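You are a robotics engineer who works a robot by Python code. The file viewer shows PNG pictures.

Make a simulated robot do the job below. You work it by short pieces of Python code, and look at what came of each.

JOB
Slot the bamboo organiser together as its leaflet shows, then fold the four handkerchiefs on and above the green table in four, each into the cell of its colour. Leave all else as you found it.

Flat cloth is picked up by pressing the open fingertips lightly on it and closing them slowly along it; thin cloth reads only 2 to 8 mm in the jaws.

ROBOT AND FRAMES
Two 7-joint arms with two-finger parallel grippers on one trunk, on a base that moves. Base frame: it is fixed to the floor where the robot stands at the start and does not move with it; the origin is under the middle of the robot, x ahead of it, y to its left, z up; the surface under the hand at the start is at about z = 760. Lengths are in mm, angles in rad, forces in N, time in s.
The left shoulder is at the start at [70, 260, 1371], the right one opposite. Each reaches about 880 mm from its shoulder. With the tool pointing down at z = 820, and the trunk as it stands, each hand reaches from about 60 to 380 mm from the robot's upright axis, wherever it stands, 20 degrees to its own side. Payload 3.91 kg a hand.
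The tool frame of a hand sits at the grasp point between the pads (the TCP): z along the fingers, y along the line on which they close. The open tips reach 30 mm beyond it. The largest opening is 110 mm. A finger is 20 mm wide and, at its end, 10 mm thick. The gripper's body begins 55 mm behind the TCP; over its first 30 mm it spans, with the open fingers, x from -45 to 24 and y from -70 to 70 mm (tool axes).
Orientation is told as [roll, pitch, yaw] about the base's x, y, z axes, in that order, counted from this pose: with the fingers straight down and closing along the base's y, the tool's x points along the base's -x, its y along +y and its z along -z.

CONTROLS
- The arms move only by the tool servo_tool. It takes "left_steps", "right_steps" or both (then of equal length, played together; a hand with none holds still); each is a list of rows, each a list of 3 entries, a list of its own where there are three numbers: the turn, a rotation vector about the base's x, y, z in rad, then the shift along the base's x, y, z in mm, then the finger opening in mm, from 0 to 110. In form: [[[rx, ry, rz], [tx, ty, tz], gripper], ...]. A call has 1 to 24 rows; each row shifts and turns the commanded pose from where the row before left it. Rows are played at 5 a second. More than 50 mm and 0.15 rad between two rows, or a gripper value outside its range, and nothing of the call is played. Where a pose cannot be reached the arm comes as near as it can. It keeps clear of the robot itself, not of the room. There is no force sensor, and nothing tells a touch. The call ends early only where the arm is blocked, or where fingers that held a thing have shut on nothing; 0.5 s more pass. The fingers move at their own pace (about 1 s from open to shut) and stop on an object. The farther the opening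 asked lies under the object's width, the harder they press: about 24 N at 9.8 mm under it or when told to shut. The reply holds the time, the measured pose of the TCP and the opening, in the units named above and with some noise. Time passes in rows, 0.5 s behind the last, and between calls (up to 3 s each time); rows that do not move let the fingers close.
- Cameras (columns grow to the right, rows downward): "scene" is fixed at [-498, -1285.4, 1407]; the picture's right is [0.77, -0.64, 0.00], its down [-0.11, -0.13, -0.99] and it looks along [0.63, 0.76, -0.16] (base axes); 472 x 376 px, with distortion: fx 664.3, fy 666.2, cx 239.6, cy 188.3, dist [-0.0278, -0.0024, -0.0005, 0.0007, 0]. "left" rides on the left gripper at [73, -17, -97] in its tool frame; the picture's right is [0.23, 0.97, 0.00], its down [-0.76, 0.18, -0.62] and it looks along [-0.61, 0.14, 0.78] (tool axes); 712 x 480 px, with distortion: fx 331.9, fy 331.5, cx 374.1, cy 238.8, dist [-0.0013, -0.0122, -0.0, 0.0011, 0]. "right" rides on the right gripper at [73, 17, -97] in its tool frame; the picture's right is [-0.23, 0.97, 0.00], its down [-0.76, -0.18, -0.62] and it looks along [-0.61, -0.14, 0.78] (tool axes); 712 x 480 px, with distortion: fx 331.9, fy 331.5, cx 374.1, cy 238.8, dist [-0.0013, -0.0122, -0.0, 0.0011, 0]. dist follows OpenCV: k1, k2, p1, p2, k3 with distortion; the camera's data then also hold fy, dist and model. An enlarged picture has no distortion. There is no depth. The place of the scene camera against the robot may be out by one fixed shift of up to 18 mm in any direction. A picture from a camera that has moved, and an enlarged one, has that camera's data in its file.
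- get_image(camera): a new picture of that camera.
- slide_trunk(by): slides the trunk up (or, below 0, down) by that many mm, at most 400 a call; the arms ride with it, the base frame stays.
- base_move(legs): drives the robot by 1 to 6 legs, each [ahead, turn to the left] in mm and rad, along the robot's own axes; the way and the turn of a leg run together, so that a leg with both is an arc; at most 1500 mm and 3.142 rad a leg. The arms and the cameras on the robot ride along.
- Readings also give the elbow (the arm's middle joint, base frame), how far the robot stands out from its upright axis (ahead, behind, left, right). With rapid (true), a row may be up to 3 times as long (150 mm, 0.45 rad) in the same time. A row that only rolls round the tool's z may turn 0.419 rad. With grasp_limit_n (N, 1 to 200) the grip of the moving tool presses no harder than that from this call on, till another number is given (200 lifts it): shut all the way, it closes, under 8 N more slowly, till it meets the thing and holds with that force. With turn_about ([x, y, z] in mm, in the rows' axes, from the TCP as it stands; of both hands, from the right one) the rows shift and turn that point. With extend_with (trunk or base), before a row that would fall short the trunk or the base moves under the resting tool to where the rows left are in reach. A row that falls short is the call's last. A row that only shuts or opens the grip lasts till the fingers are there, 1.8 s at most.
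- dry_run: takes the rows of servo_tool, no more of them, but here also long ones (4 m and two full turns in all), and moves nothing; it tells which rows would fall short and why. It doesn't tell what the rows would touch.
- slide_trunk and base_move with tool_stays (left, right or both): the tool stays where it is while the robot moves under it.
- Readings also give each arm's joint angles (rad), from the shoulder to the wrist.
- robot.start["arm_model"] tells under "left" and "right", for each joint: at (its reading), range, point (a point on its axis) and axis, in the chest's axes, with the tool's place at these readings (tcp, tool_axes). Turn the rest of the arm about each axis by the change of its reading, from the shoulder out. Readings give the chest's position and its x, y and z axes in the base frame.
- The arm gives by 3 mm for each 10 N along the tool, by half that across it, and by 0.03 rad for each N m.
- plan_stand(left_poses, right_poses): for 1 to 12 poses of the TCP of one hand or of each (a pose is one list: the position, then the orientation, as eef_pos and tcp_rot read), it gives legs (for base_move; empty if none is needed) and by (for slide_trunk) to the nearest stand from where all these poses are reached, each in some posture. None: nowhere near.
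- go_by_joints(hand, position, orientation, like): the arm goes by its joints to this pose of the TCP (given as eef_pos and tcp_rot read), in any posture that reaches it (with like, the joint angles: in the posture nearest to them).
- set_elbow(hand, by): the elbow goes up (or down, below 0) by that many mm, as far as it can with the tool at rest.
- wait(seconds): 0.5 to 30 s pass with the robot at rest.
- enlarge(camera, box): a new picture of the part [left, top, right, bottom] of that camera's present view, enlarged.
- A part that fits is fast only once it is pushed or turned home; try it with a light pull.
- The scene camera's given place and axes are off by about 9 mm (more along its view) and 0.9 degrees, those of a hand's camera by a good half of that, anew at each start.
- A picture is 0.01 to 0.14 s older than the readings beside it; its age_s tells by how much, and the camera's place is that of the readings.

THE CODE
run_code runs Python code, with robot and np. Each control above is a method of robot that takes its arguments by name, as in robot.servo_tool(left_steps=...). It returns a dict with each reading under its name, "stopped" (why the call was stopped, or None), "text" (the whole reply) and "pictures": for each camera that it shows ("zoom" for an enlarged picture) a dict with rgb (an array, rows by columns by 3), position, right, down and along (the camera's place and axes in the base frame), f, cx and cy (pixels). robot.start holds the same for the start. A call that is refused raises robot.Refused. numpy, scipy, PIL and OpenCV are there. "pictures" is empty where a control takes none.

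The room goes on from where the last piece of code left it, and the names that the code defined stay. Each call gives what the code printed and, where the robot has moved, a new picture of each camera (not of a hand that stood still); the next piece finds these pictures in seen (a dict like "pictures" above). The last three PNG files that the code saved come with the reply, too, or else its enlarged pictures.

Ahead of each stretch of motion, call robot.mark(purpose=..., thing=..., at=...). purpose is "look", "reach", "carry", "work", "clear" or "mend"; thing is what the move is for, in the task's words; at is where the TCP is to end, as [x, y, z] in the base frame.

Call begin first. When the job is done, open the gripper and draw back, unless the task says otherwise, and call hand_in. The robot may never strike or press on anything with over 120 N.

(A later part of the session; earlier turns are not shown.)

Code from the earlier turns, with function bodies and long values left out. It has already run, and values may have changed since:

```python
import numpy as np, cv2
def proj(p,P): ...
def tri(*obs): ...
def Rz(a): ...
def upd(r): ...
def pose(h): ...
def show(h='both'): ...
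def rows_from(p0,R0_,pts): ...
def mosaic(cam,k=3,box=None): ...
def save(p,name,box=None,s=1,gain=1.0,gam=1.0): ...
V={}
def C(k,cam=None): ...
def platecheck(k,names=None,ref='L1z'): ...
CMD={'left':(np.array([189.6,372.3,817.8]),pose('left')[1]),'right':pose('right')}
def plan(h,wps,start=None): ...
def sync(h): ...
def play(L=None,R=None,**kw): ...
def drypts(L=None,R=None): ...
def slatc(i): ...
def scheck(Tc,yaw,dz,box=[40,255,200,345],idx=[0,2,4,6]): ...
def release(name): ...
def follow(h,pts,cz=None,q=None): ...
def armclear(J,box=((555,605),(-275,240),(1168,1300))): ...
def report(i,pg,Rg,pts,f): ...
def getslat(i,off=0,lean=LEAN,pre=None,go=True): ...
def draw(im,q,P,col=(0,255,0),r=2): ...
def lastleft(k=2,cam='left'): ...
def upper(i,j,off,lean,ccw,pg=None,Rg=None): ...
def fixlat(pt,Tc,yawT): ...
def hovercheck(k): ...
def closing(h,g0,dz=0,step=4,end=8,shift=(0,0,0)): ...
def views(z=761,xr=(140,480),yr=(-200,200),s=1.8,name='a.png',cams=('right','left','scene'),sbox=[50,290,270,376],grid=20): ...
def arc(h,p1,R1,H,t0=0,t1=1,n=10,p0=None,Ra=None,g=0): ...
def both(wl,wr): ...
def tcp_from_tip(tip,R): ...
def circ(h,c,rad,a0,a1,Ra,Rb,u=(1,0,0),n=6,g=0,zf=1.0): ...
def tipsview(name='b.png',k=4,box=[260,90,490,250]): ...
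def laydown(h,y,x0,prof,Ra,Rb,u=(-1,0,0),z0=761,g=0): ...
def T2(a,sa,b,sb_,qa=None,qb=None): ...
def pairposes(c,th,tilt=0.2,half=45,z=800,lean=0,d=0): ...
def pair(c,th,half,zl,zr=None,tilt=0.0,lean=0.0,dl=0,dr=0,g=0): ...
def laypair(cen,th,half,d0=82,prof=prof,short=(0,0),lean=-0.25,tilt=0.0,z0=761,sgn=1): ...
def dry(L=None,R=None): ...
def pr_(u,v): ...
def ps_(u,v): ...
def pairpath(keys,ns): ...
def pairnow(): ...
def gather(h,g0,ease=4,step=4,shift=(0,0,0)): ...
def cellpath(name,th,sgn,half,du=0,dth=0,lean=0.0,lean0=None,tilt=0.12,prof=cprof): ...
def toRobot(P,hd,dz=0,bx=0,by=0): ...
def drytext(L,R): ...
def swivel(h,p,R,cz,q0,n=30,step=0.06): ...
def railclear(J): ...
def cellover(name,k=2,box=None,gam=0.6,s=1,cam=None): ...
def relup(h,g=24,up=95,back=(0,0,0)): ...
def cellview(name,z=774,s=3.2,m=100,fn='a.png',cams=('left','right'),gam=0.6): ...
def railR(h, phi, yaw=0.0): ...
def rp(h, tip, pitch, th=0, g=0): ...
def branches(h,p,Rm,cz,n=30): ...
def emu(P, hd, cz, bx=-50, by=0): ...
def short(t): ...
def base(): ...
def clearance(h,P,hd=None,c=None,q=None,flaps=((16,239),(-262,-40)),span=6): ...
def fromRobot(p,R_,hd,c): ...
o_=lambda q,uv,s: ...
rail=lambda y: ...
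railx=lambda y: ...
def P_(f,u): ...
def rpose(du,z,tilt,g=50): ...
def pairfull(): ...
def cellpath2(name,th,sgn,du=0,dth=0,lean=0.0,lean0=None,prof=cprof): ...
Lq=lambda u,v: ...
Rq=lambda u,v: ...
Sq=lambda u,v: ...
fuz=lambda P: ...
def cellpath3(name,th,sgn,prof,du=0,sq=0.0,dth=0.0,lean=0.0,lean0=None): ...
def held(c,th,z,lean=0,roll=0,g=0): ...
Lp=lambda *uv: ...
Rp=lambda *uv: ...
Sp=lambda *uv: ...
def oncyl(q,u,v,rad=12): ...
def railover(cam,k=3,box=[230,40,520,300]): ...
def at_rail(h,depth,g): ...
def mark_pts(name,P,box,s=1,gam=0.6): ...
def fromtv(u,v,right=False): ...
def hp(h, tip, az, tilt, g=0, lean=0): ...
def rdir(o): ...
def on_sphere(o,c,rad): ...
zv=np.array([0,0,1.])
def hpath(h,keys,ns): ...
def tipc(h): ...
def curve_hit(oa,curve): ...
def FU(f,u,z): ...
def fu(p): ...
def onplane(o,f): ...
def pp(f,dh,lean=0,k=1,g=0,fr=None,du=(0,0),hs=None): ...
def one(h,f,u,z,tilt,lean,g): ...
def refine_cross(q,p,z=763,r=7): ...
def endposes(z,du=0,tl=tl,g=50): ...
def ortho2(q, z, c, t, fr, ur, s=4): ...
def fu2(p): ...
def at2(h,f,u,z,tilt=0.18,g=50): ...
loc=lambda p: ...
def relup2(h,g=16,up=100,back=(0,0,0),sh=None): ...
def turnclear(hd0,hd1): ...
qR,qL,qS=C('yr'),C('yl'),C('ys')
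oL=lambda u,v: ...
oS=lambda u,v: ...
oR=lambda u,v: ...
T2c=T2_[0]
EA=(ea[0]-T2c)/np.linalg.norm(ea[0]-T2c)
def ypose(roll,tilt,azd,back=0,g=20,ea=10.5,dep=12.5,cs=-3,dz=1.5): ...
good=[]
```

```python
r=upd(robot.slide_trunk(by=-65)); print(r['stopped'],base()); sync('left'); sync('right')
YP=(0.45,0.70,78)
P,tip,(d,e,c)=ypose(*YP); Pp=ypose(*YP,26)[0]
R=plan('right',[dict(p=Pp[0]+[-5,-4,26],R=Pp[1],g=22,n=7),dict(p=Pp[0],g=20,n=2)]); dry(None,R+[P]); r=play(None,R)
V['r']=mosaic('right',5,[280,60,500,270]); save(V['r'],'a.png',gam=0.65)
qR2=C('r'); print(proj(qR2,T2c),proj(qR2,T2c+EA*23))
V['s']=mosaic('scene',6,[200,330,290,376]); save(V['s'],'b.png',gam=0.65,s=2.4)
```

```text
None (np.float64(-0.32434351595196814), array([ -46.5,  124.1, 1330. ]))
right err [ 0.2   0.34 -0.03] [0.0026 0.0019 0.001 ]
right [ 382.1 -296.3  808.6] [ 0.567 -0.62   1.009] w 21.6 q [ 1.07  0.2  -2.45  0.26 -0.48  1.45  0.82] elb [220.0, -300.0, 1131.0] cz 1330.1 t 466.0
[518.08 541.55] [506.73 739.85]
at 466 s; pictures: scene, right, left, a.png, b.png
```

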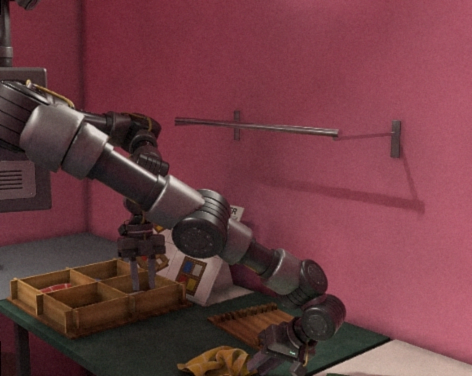

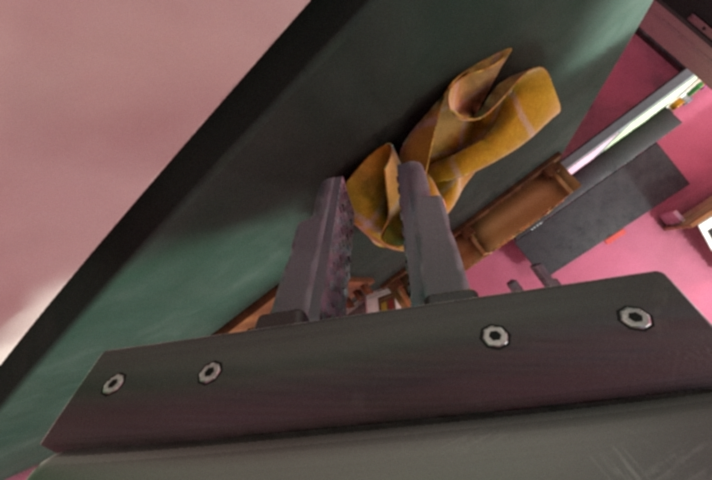

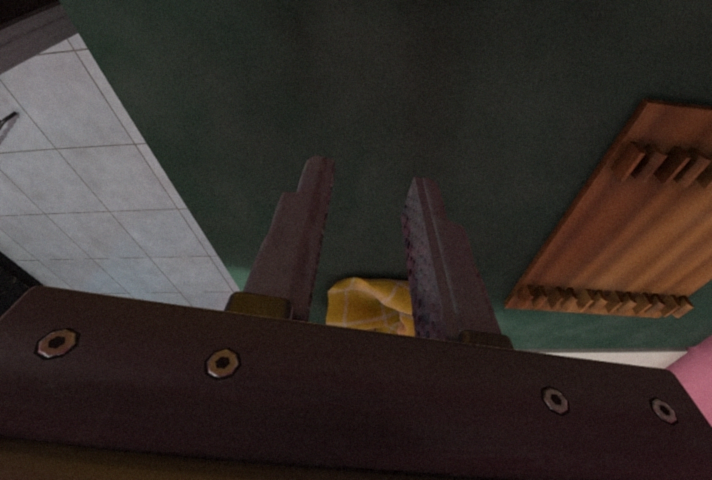

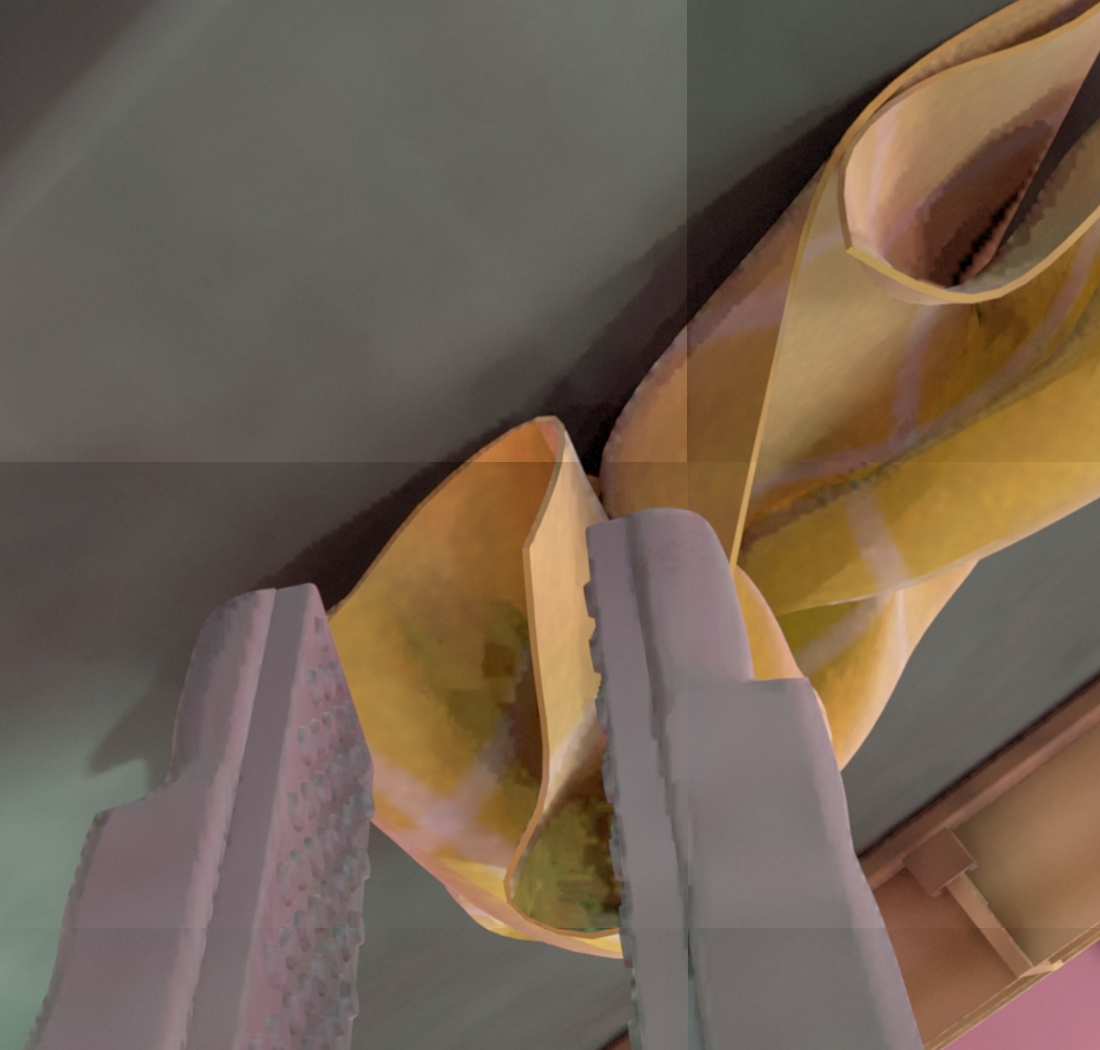

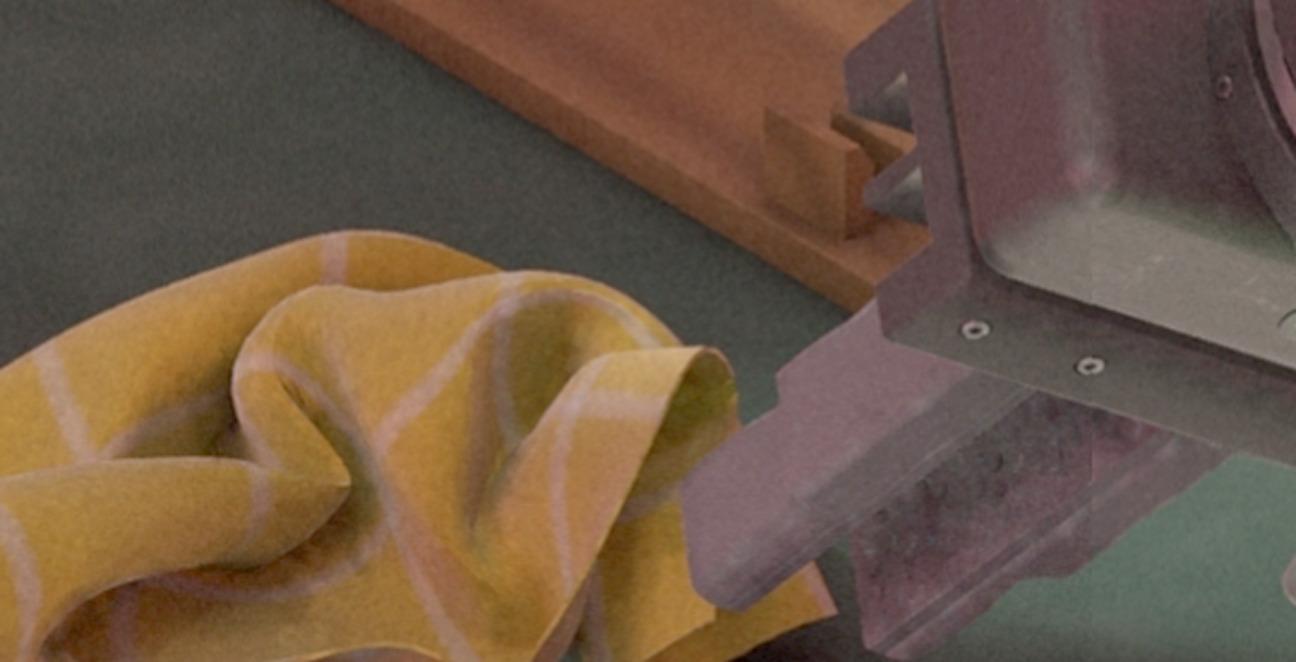

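```python
c1=tri((qR,200,267),(qR2,527,545)); a1=tri((qR,172,462),(qR2,547,785)); b1=tri((qR,333,293),(qR2,560,425)); print(c1,a1,b1)
P,tip,(d,e,c)=ypose(*YP,cs=0.5,dz=1.0,dep=13)
for x in (c1,a1,b1): print(np.round([(x[0]-tip)@v for v in (d,e,c)],1))
print('lowest',tip[2]-10*e[2]-19*c[2])
R=[ypose(*YP,back=b_,g=g,cs=0.5,dz=1.0,dep=13)[0] for b_,g in ((16,19),(7,18),(0,17))]
dry(None,R); r=play(None,R)
V['r']=mosaic('right',5,[280,60,500,270]); save(V['r'],'a.png',gam=0.65); print(proj(C('r'),c1[0]))
```

```text
(array([ 368.33, -267.71,  780.22]), [0.0, 0.0]) (array([ 381.66, -253.16,  794.77]), [0.6, 0.6]) (array([ 359.66, -253.93,  766.85]), [0.1, 0.1])
[-12.9 -10.8  -0.2]
[-15.3  13.4  -2.9]
[  7.6 -12.8   4.2]
lowest 763.646028770083
right err [-0.22  0.39 -0.27] [0.0034 0.0014 0.001 ]
right [ 375.9 -271.8  798.1] [ 0.567 -0.621  1.009] w 16.6 q [ 1.1   0.23 -2.37  0.41 -0.59  1.3   0.75] elb [223.0, -308.0, 1142.0] cz 1330.9 t 467.5
[443.63 618.93]
at 468 s; pictures: scene, right, a.png
```

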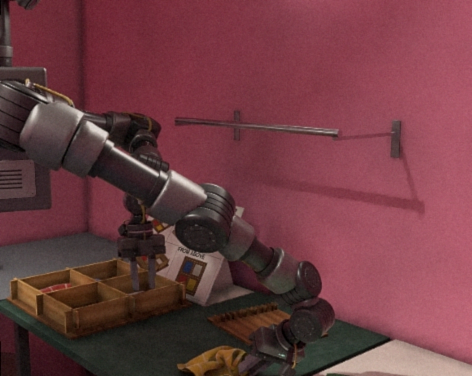

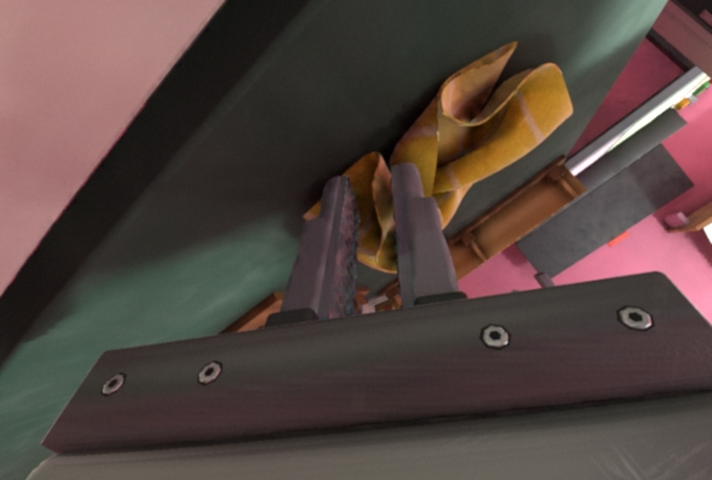

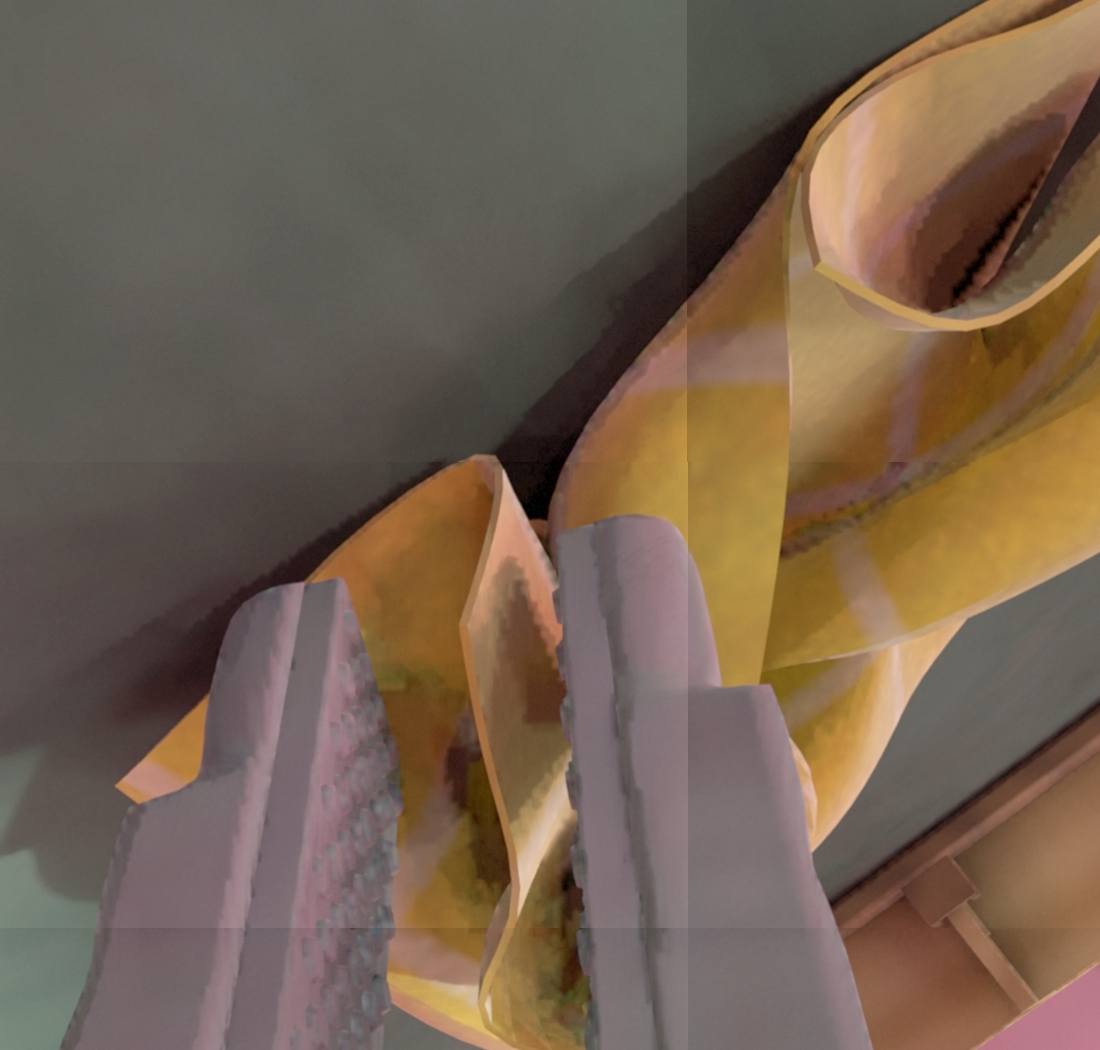

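```python
p,Rm=CMD['right']; adv=d*2.5+e*1.0+c*1.5
r=play(None,[(p+adv,Rm,12),(p+adv,Rm,0),(p+adv,Rm,0)])
V['r']=mosaic('right',5,[280,60,500,270]); save(V['r'],'a.png',gam=0.65)
```

```text
right err [ 0.45 -0.13 -0.28] [0.0026 0.0019 0.001 ]
right [ 375.2 -269.6  797.6] [ 0.567 -0.62   1.009] w 1.8 q [ 1.1   0.23 -2.35  0.43 -0.6   1.29  0.74] elb [223.0, -309.0, 1143.0] cz 1330.9 t 468.6
at 469 s; pictures: scene, right, a.png
```

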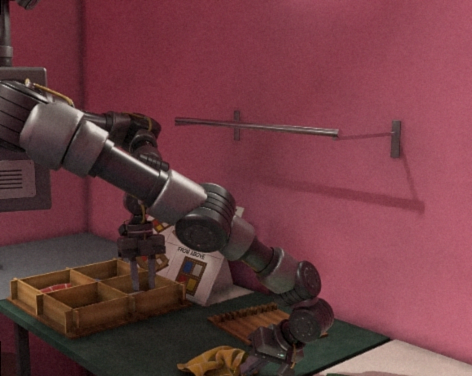

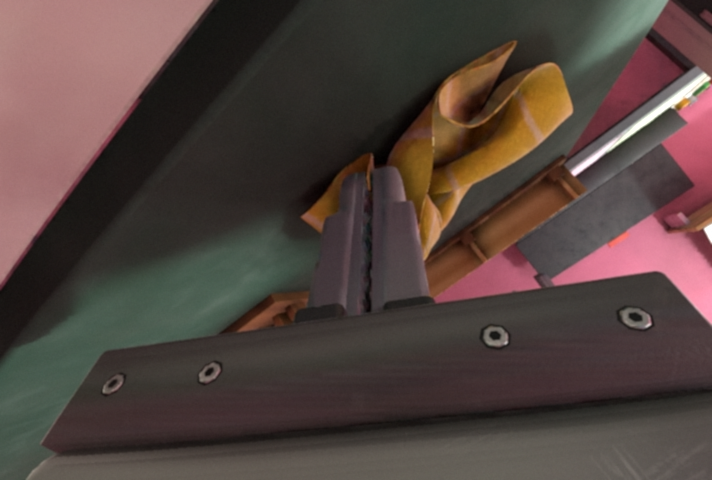

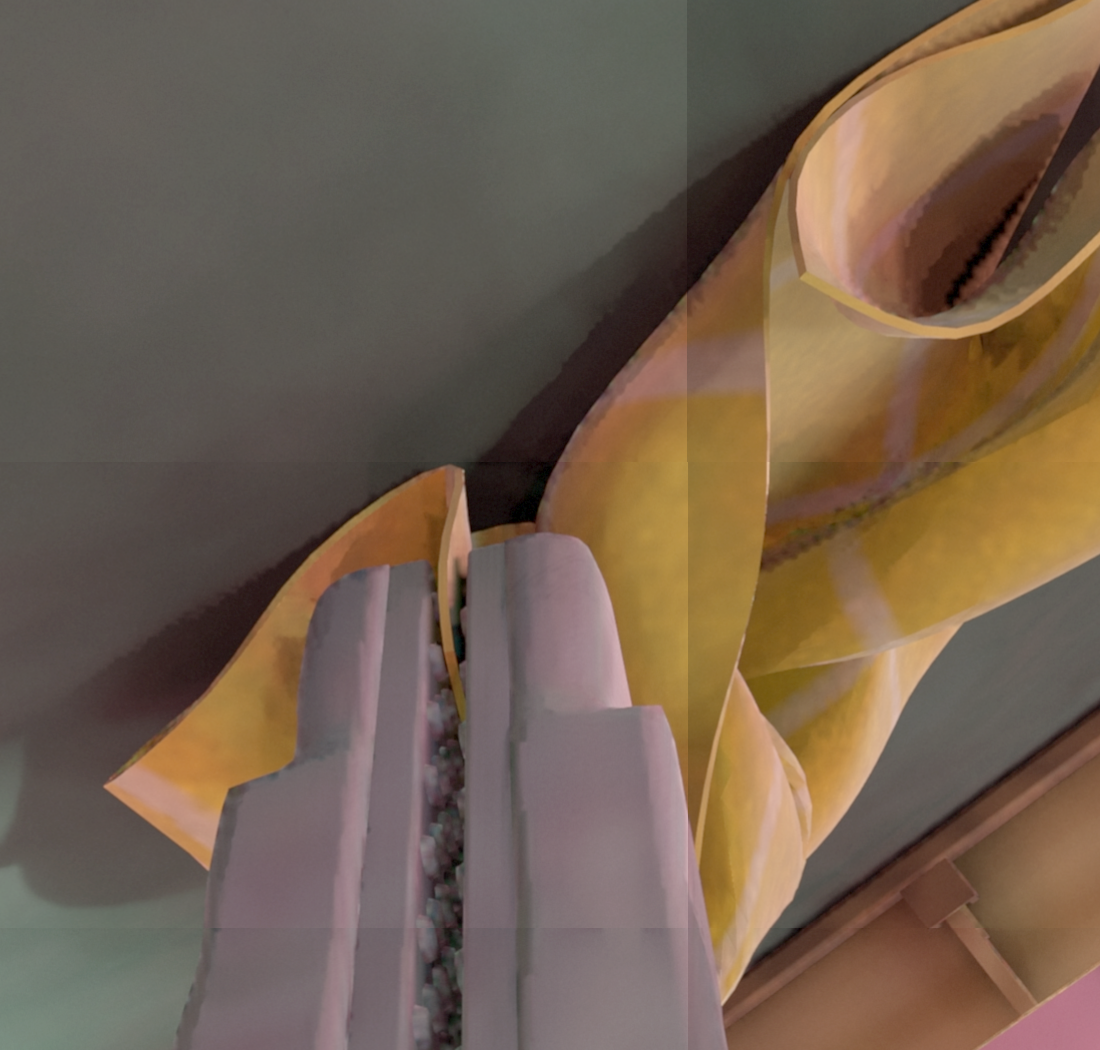

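```python
KR=[(tipc('right'),78,0.70,0,0.45),((366,-245,860),79,0.5,0,0.3),((365,-200,1000),82,0.2,0,0.1),((385,-60,1110),85,-0.1,0,0),((390,-5,1135),85,-0.15,0,0)]
KL=[(tipc('left'),-105,0.15,30,0),((345,125,905),-100,0.45,30,0),((360,165,925),-90,0.85,30,0),((365,175,935),-85,1.1,30,0),((365,175,935),-85,1.1,30,0)]
ns=[3,4,5,2]; L=hpath('left',KL,ns); R=hpath('right',KR,ns); dry(L,R)
cl=[[x[0] for x in clearance(h,Q[::2],flaps=(),span=3)] for h,Q in (('left',L),('right',R))]; print(cl); assert min(min(x) for x in cl)>92
robot.mark(purpose='carry',thing='yellow handkerchief',at=[float(x) for x in R[-1][0]+[0,0,65]]); r=play(L,R)
r=upd(robot.slide_trunk(by=65)); print(r['stopped'],base()); sync('left'); sync('right'); show()
V['s']=mosaic('scene',6,[120,140,250,320]); save(V['s'],'b.png',gam=0.6,s=1.0); V['l']=mosaic('left',3,[180,0,600,330]); save(V['l'],'a.png',gam=0.6)
V['r']=mosaic('right',5,[280,40,480,230]); save(V['r'],'c.png',gam=0.65)
```

```text
[[100, 161, 223, 277, 304, 328, 339], [297, 247, 208, 209, 198, 195, 196]]
left err [-0.27 -0.03 -0.81] [ 0.0012 -0.0022 -0.002 ]
left [362.4 201.6 947.8] [ 0.005 -1.099 -1.49 ] w 30.2 q [ 0.75  1.18 -1.71  2.15  0.07 -0.02  0.76] elb [320.0, 632.0, 1201.0] cz 1330.8 t 472.1
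right err [-0.49  0.43 -0.36] [ 0.0018 -0.0021 -0.0032]
right [ 389.9   -0.1 1164.3] [-0.002  0.148  1.48 ] w 1.8 q [ 2.09 -0.17 -1.92  1.67 -1.24  0.47  1.55] elb [274.0, -160.0, 1504.0] cz 1330.8 t 472.1
None (np.float64(-0.3243753862926513), array([ -45.8,  124.6, 1395.4]))
left [ 362.4  201.9 1012.3] [ 0.005 -1.099 -1.49 ] w 30.2 q [ 0.77  1.18 -1.74  2.15  0.08 -0.02  0.76] elb [322.0, 631.0, 1267.0] cz 1395.4 t 473.7
right [ 390.5    0.1 1228.4] [0.    0.148 1.48 ] w 1.8 q [ 2.09 -0.17 -1.93  1.67 -1.24  0.47  1.55] elb [274.0, -159.0, 1570.0] cz 1395.4 t 473.7
at 478 s; pictures: scene, right, left, b.png, a.png, c.png
```

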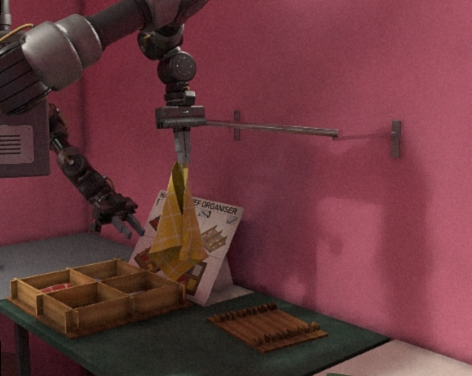

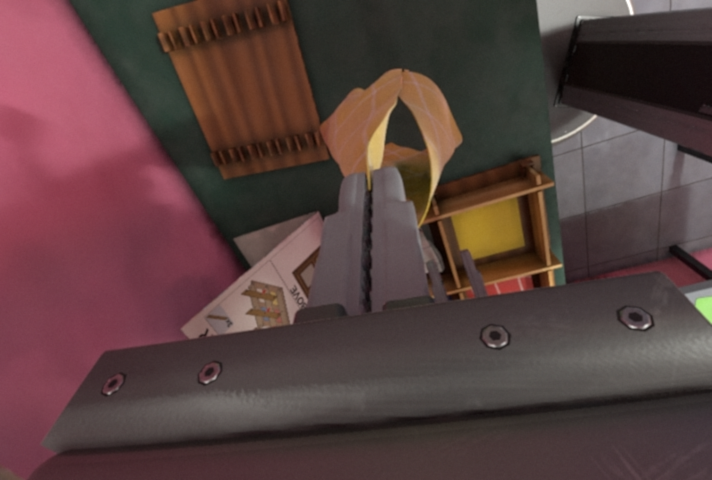

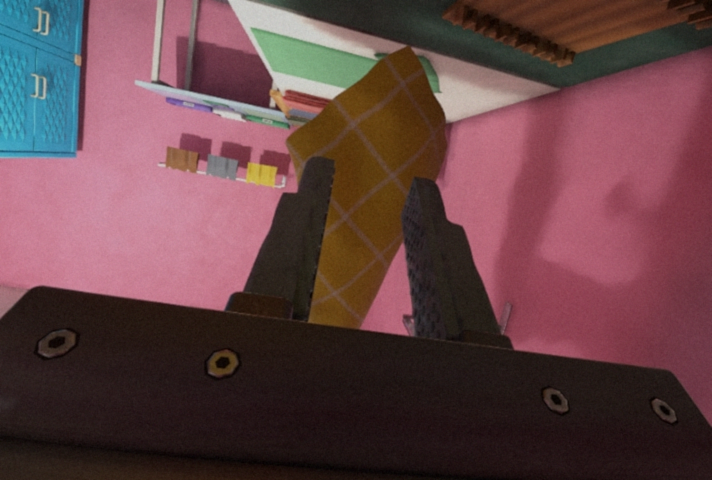

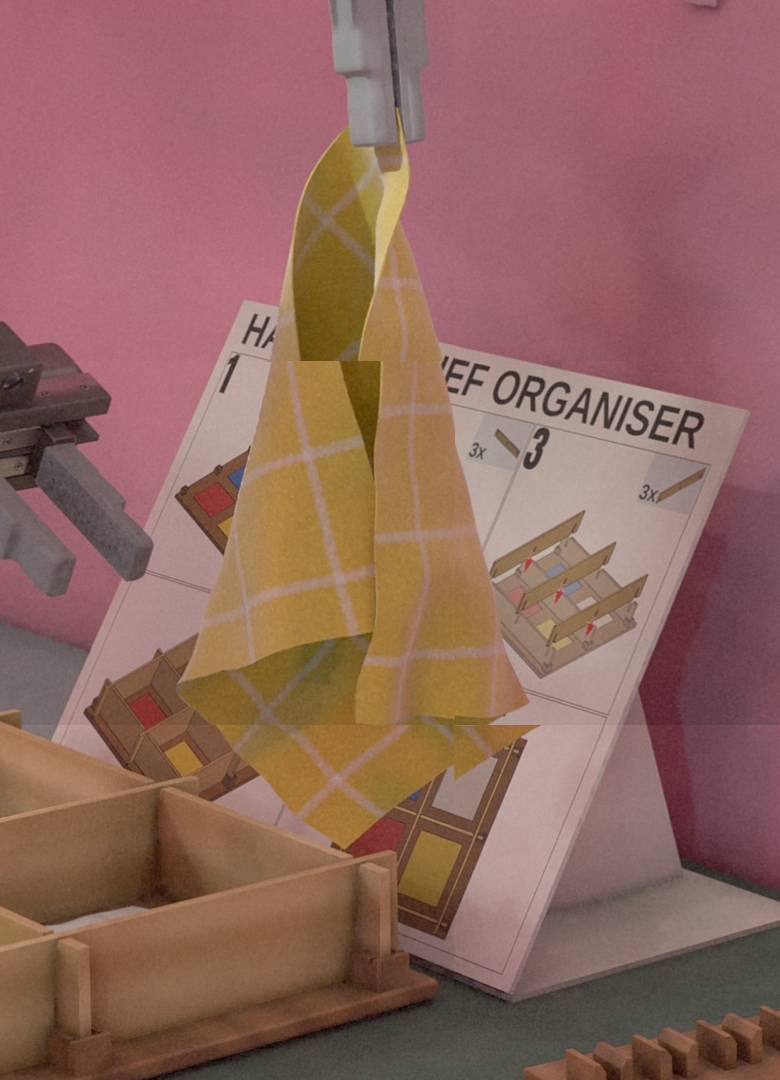

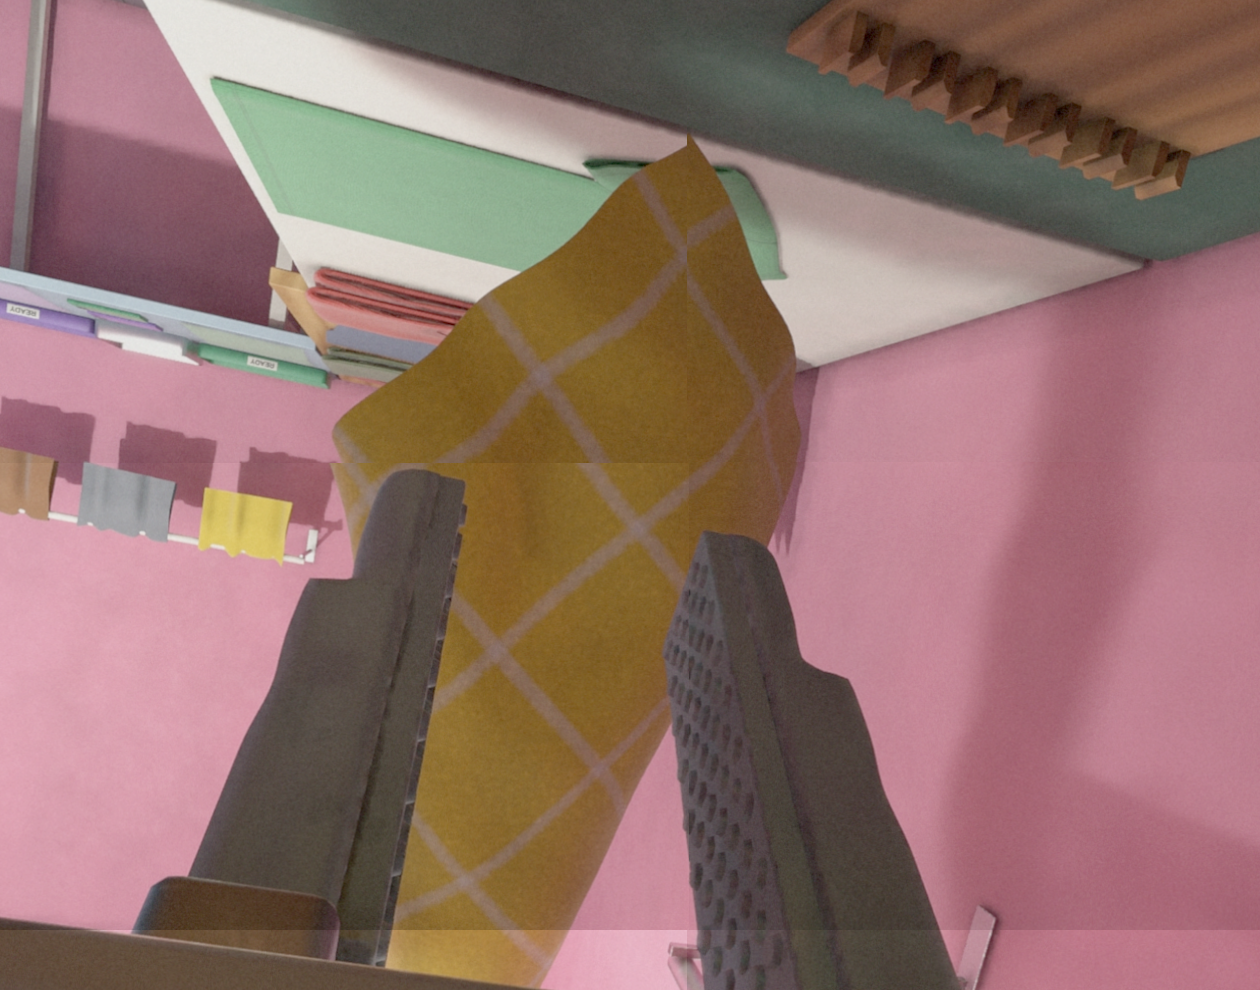

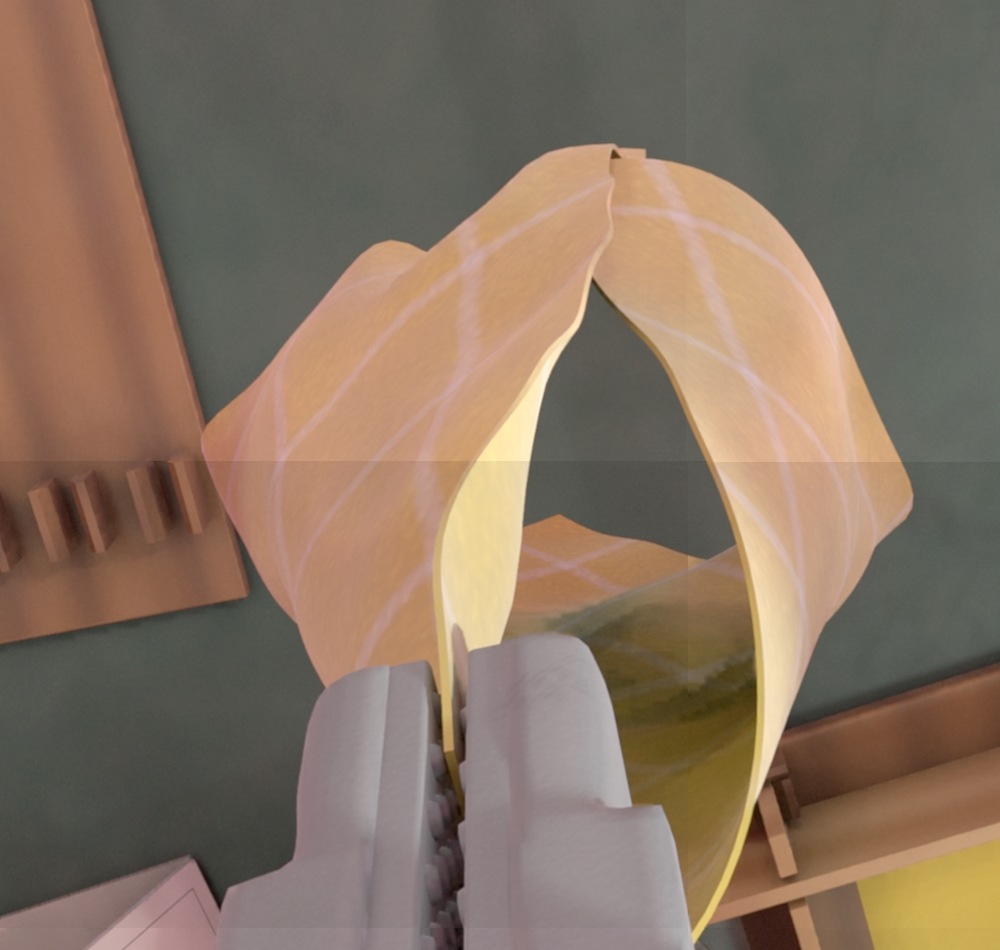

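```python
for pos in ((400,-30,1170),(430,-60,1150)):
  for azd in (85,105,125):
    for ti in (-1.1,-1.35,-1.55):
        R=hpath('right',[(tipc('right'),85,-0.15,0),(pos,azd,ti,0)],[11])
        print(pos,azd,ti,short(robot.dry_run(right_steps=rows_from(*CMD['right'],R))['text']))
V['s']=mosaic('scene',6,[135,155,215,290]); save(V['s'],'b.png',gam=0.6,s=1.3)
```

```text
(400, -30, 1170) 85 -1.1 right: row 4, 5, 6, 7, 8, 9, 10, 11 (row 4: the arm w
(400, -30, 1170) 85 -1.35 right: row 3, 4, 5, 6, 7, 8, 9, 10, 11 (row 3: the ar
(400, -30, 1170) 85 -1.55 right: row 2, 3, 4, 5, 6, 7, 8, 9, 10, 11 (row 2: the
(400, -30, 1170) 105 -1.1 right: row 4, 5, 6, 7, 8, 9, 10, 11 (row 4: the arm w
(400, -30, 1170) 105 -1.35 right: row 3, 4, 5, 6, 7, 8, 9, 10, 11 (row 3: the ar
(400, -30, 1170) 105 -1.55 right: row 2, 3, 4, 5, 6, 7, 8, 9, 10, 11 (row 2: the
(400, -30, 1170) 125 -1.1 right: row 3, 4, 5, 6, 7, 8, 9, 10, 11 (row 3: the ar
(400, -30, 1170) 125 -1.35 right: row 3, 4, 5, 6, 7, 8, 9, 10, 11 (row 3: the ar
(400, -30, 1170) 125 -1.55 right: row 3, 4, 5, 6, 7, 8, 9, 10, 11 (row 3: the ar
(430, -60, 1150) 85 -1.1 right: row 3, 4, 5, 6, 7, 8, 9, 10, 11 (row 3: the ar
(430, -60, 1150) 85 -1.35 right: row 3, 4, 5, 6, 7, 8, 9, 10, 11 (row 3: the ar
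(430, -60, 1150) 85 -1.55 right: row 2, 3, 4, 5, 6, 7, 8, 9, 10, 11 (row 2: the
(430, -60, 1150) 105 -1.1 right: row 4, 5, 6, 7, 8, 9, 10, 11 (row 4: the arm w
(430, -60, 1150) 105 -1.35 right: row 3, 4, 5, 6, 7, 8, 9, 10, 11 (row 3: the ar
(430, -60, 1150) 105 -1.55 right: row 2, 3, 4, 5, 6, 7, 8, 9, 10, 11 (row 2: the
(430, -60, 1150) 125 -1.1 right: row 5, 6, 7, 8, 9, 10, 11 (row 5: the arm woul
(430, -60, 1150) 125 -1.35 right: row 3, 4, 5, 6, 7, 8, 9, 10, 11 (row 3: the ar
(430, -60, 1150) 125 -1.55 right: row 3, 4, 5, 6, 7, 8, 9, 10, 11 (row 3: the ar
at 478 s; pictures: scene, b.png
```

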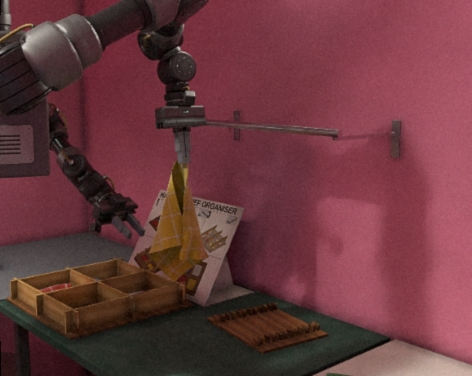

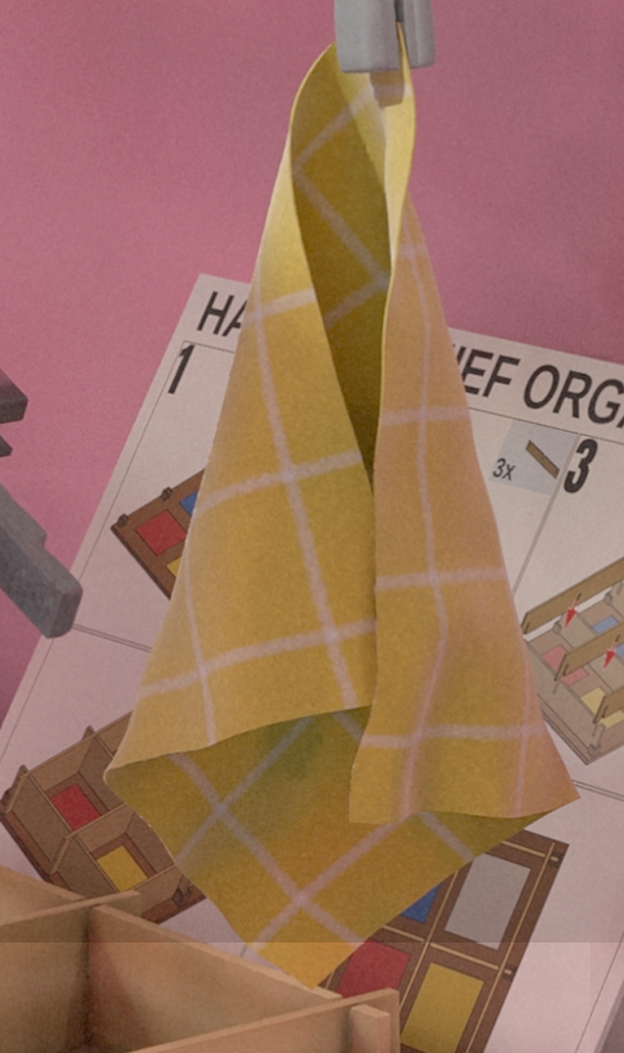

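```python
V['r']=mosaic('right',6,[350,50,470,150]); save(V['r'],'a.png',gam=0.7,s=1.6)
V['s2']=mosaic('scene',6,[165,235,215,272]); save(V['s2'],'b.png',gam=0.6,s=3.5)
```

```text
at 478 s; pictures: a.png, b.png
```

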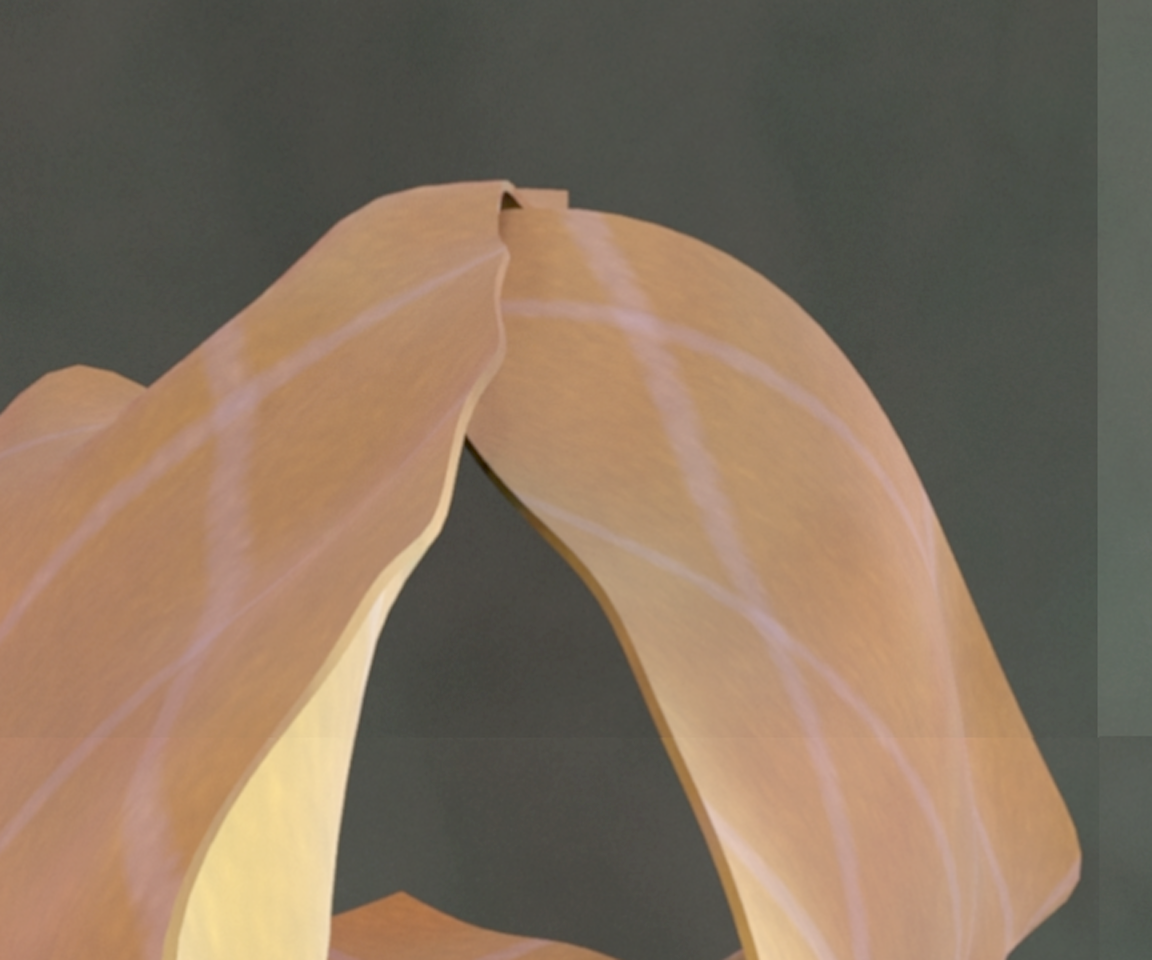

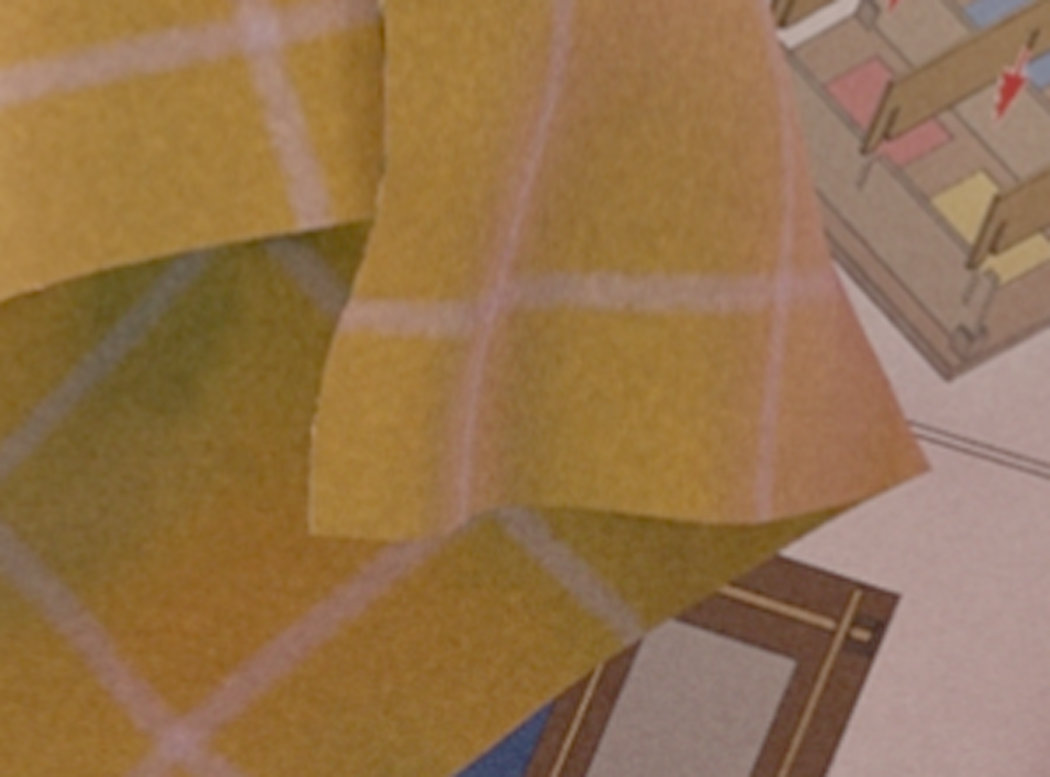

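```python
qR,qS=C('r'),C('s2'); oR=lambda u,v:(qR,u/1.6,v/1.6); oS=lambda u,v:(qS,u/3.5,v/3.5)
print('D',tri(oS(311,533),oR(568,190)),tri(oS(311,533),oR(568,208)))
print('12',tri(oS(313,430),oR(568,190)),tri(oS(313,430),oR(568,208)))
for uv in [(311,533),(313,430),(340,320),(380,210),(383,20)]:
    print(uv,curve_hit(oS(*uv),[oR(568,240),oR(568,208),oR(568,190)]),curve_hit(oS(*uv),[oR(560,240),oR(522,206),oR(505,185),oR(500,215),oR(506,255)]))
for uv in [(400,538),(462,524),(500,508)]:
    print(uv,curve_hit(oS(*uv),[oR(568,190),oR(515,187),oR(420,187),oR(345,215)]))
```

```text
D (array([355.56, -30.4 , 977.22]), [0.3, 0.3]) (array([356.19, -28.98, 976.81]), [0.0, 0.0])
12 (array([355.8 , -31.07, 989.13]), [0.5, 0.5]) (array([356.41, -29.71, 988.75]), [0.3, 0.3])
(311, 533) (array([356.28, -28.79, 976.76]), [0.0, 0.0]) (array([357.82, -26.6 , 976.01]), [0.0, 0.0])
(313, 430) (array([357.09, -28.18, 988.33]), [0.0, 0.0]) (array([357.94, -27.27, 987.98]), [0.1, 0.1])
(340, 320) (array([ 357.37,  -32.17, 1001.77]), [0.6, 0.6]) (array([ 359.61,  -30.03, 1000.92]), [0.0, 0.0])
(380, 210) (array([ 359.29,  -34.18, 1014.54]), [2.4, 2.4]) (array([ 362.06,  -34.4 , 1014.  ]), [0.0, 0.0])
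(383, 20) (array([ 359.74,  -35.29, 1036.27]), [1.9, 1.9]) (array([ 362.19,  -35.09, 1035.75]), [0.0, 0.0])
(400, 538) (array([364.98, -33.7 , 975.73]), [0.0, 0.0])
(462, 524) (array([372.3 , -35.24, 976.41]), [0.0, 0.0])
(500, 508) (array([377.58, -35.21, 977.33]), [0.0, 0.0])
at 478 s; pictures: none, as the robot has not moved
```

```python
D0=np.array([356,-29.5,977.]); qS0=C('s')
lobe=tri(oR(1080,860),(qS0,105/1.3,775/1.3)); print('lobe',lobe)
pr,Rr=pose('right'); tipR=pr+30*Rr[:,2]; relD=D0-tipR; dl=-50; pos=np.array([400,40,1195.])
Dt=pos+Rz(np.radians(dl))@relD; AZB=-14+dl; wl=np.radians(AZB); TB=1.42
wv=np.array([np.cos(wl),np.sin(wl),0]); d=wv*np.sin(TB)-zv*np.cos(TB); e1=wv*np.cos(TB)+zv*np.sin(TB); side=np.cross(zv,wv)
tip=Dt+10*e1+15*d; lb=pos+Rz(np.radians(dl))@(lobe[0]-tipR); print(Dt,'lobe rel',[(lb-Dt)@v for v in (wv,side,zv)])
KL=[(tipc('left'),-85,1.1,30),(tip-d*125-side*15,-70,1.35,26),(tip-d*58-side*4,AZB,TB,22)]; KR=[(tipc('right'),85,-0.15,0),(pos,85+dl,-0.15,0)]
L=hpath('left',KL,[7,3]); R=hpath('right',KR,[8]); print(drytext(L+[hp('left',tip,wl,TB,20)],R+[R[-1]]*3)[:300])
```

```text
lobe (array([319.69,  48.84, 980.93]), [0.3, 0.3])
[358.78  49.93 973.27] lobe rel [np.float64(-54.187943907979474), np.float64(67.2260810479602), np.float64(3.9284177763651087)]
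every row is in reach
at 478 s; pictures: scene
```

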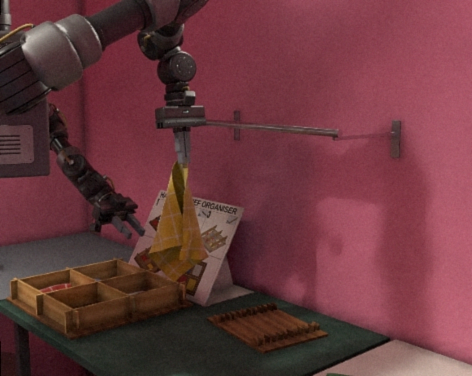

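```python
robot.mark(purpose='reach',thing='yellow handkerchief',at=[float(x) for x in tip-30*d]); r=play(L,R)
V['s']=mosaic('scene',6,[135,215,210,275]); save(V['s'],'b.png',gam=0.6,s=2.2); V['l']=mosaic('left',4,[270,50,520,300]); save(V['l'],'a.png',gam=0.55)
V['r']=mosaic('right',6,[350,50,520,170]); save(V['r'],'c.png',gam=0.7)
print(Dt,proj(C('l'),Dt),proj(C('s'),Dt)*2.2,proj(C('r'),Dt))
```

```text
left err [0.29 0.81 1.17] [-0.0006  0.0077 -0.0044]
left [324.5 112.5 995.3] [-0.047 -1.417 -1.075] w 21.2 q [ 0.34  0.8  -1.67  2.08  0.75 -0.12  0.42] elb [270.0, 557.0, 1127.0] cz 1396.6 t 480.2
right err [-0.27  0.53  0.14] [-0.0029  0.0041  0.0031]
right [ 403.4   43.1 1224.8] [0.    0.155 0.614] w 1.8 q [ 2.07 -0.29 -1.96  1.44 -1.22  0.65  2.32] elb [281.0, -119.0, 1555.0] cz 1396.6 t 480.2
[358.78  49.93 973.27] [453.68 302.  ] [358.27 524.39] [360.15 129.32]
at 483 s; pictures: scene, right, left, b.png, a.png, c.png
```

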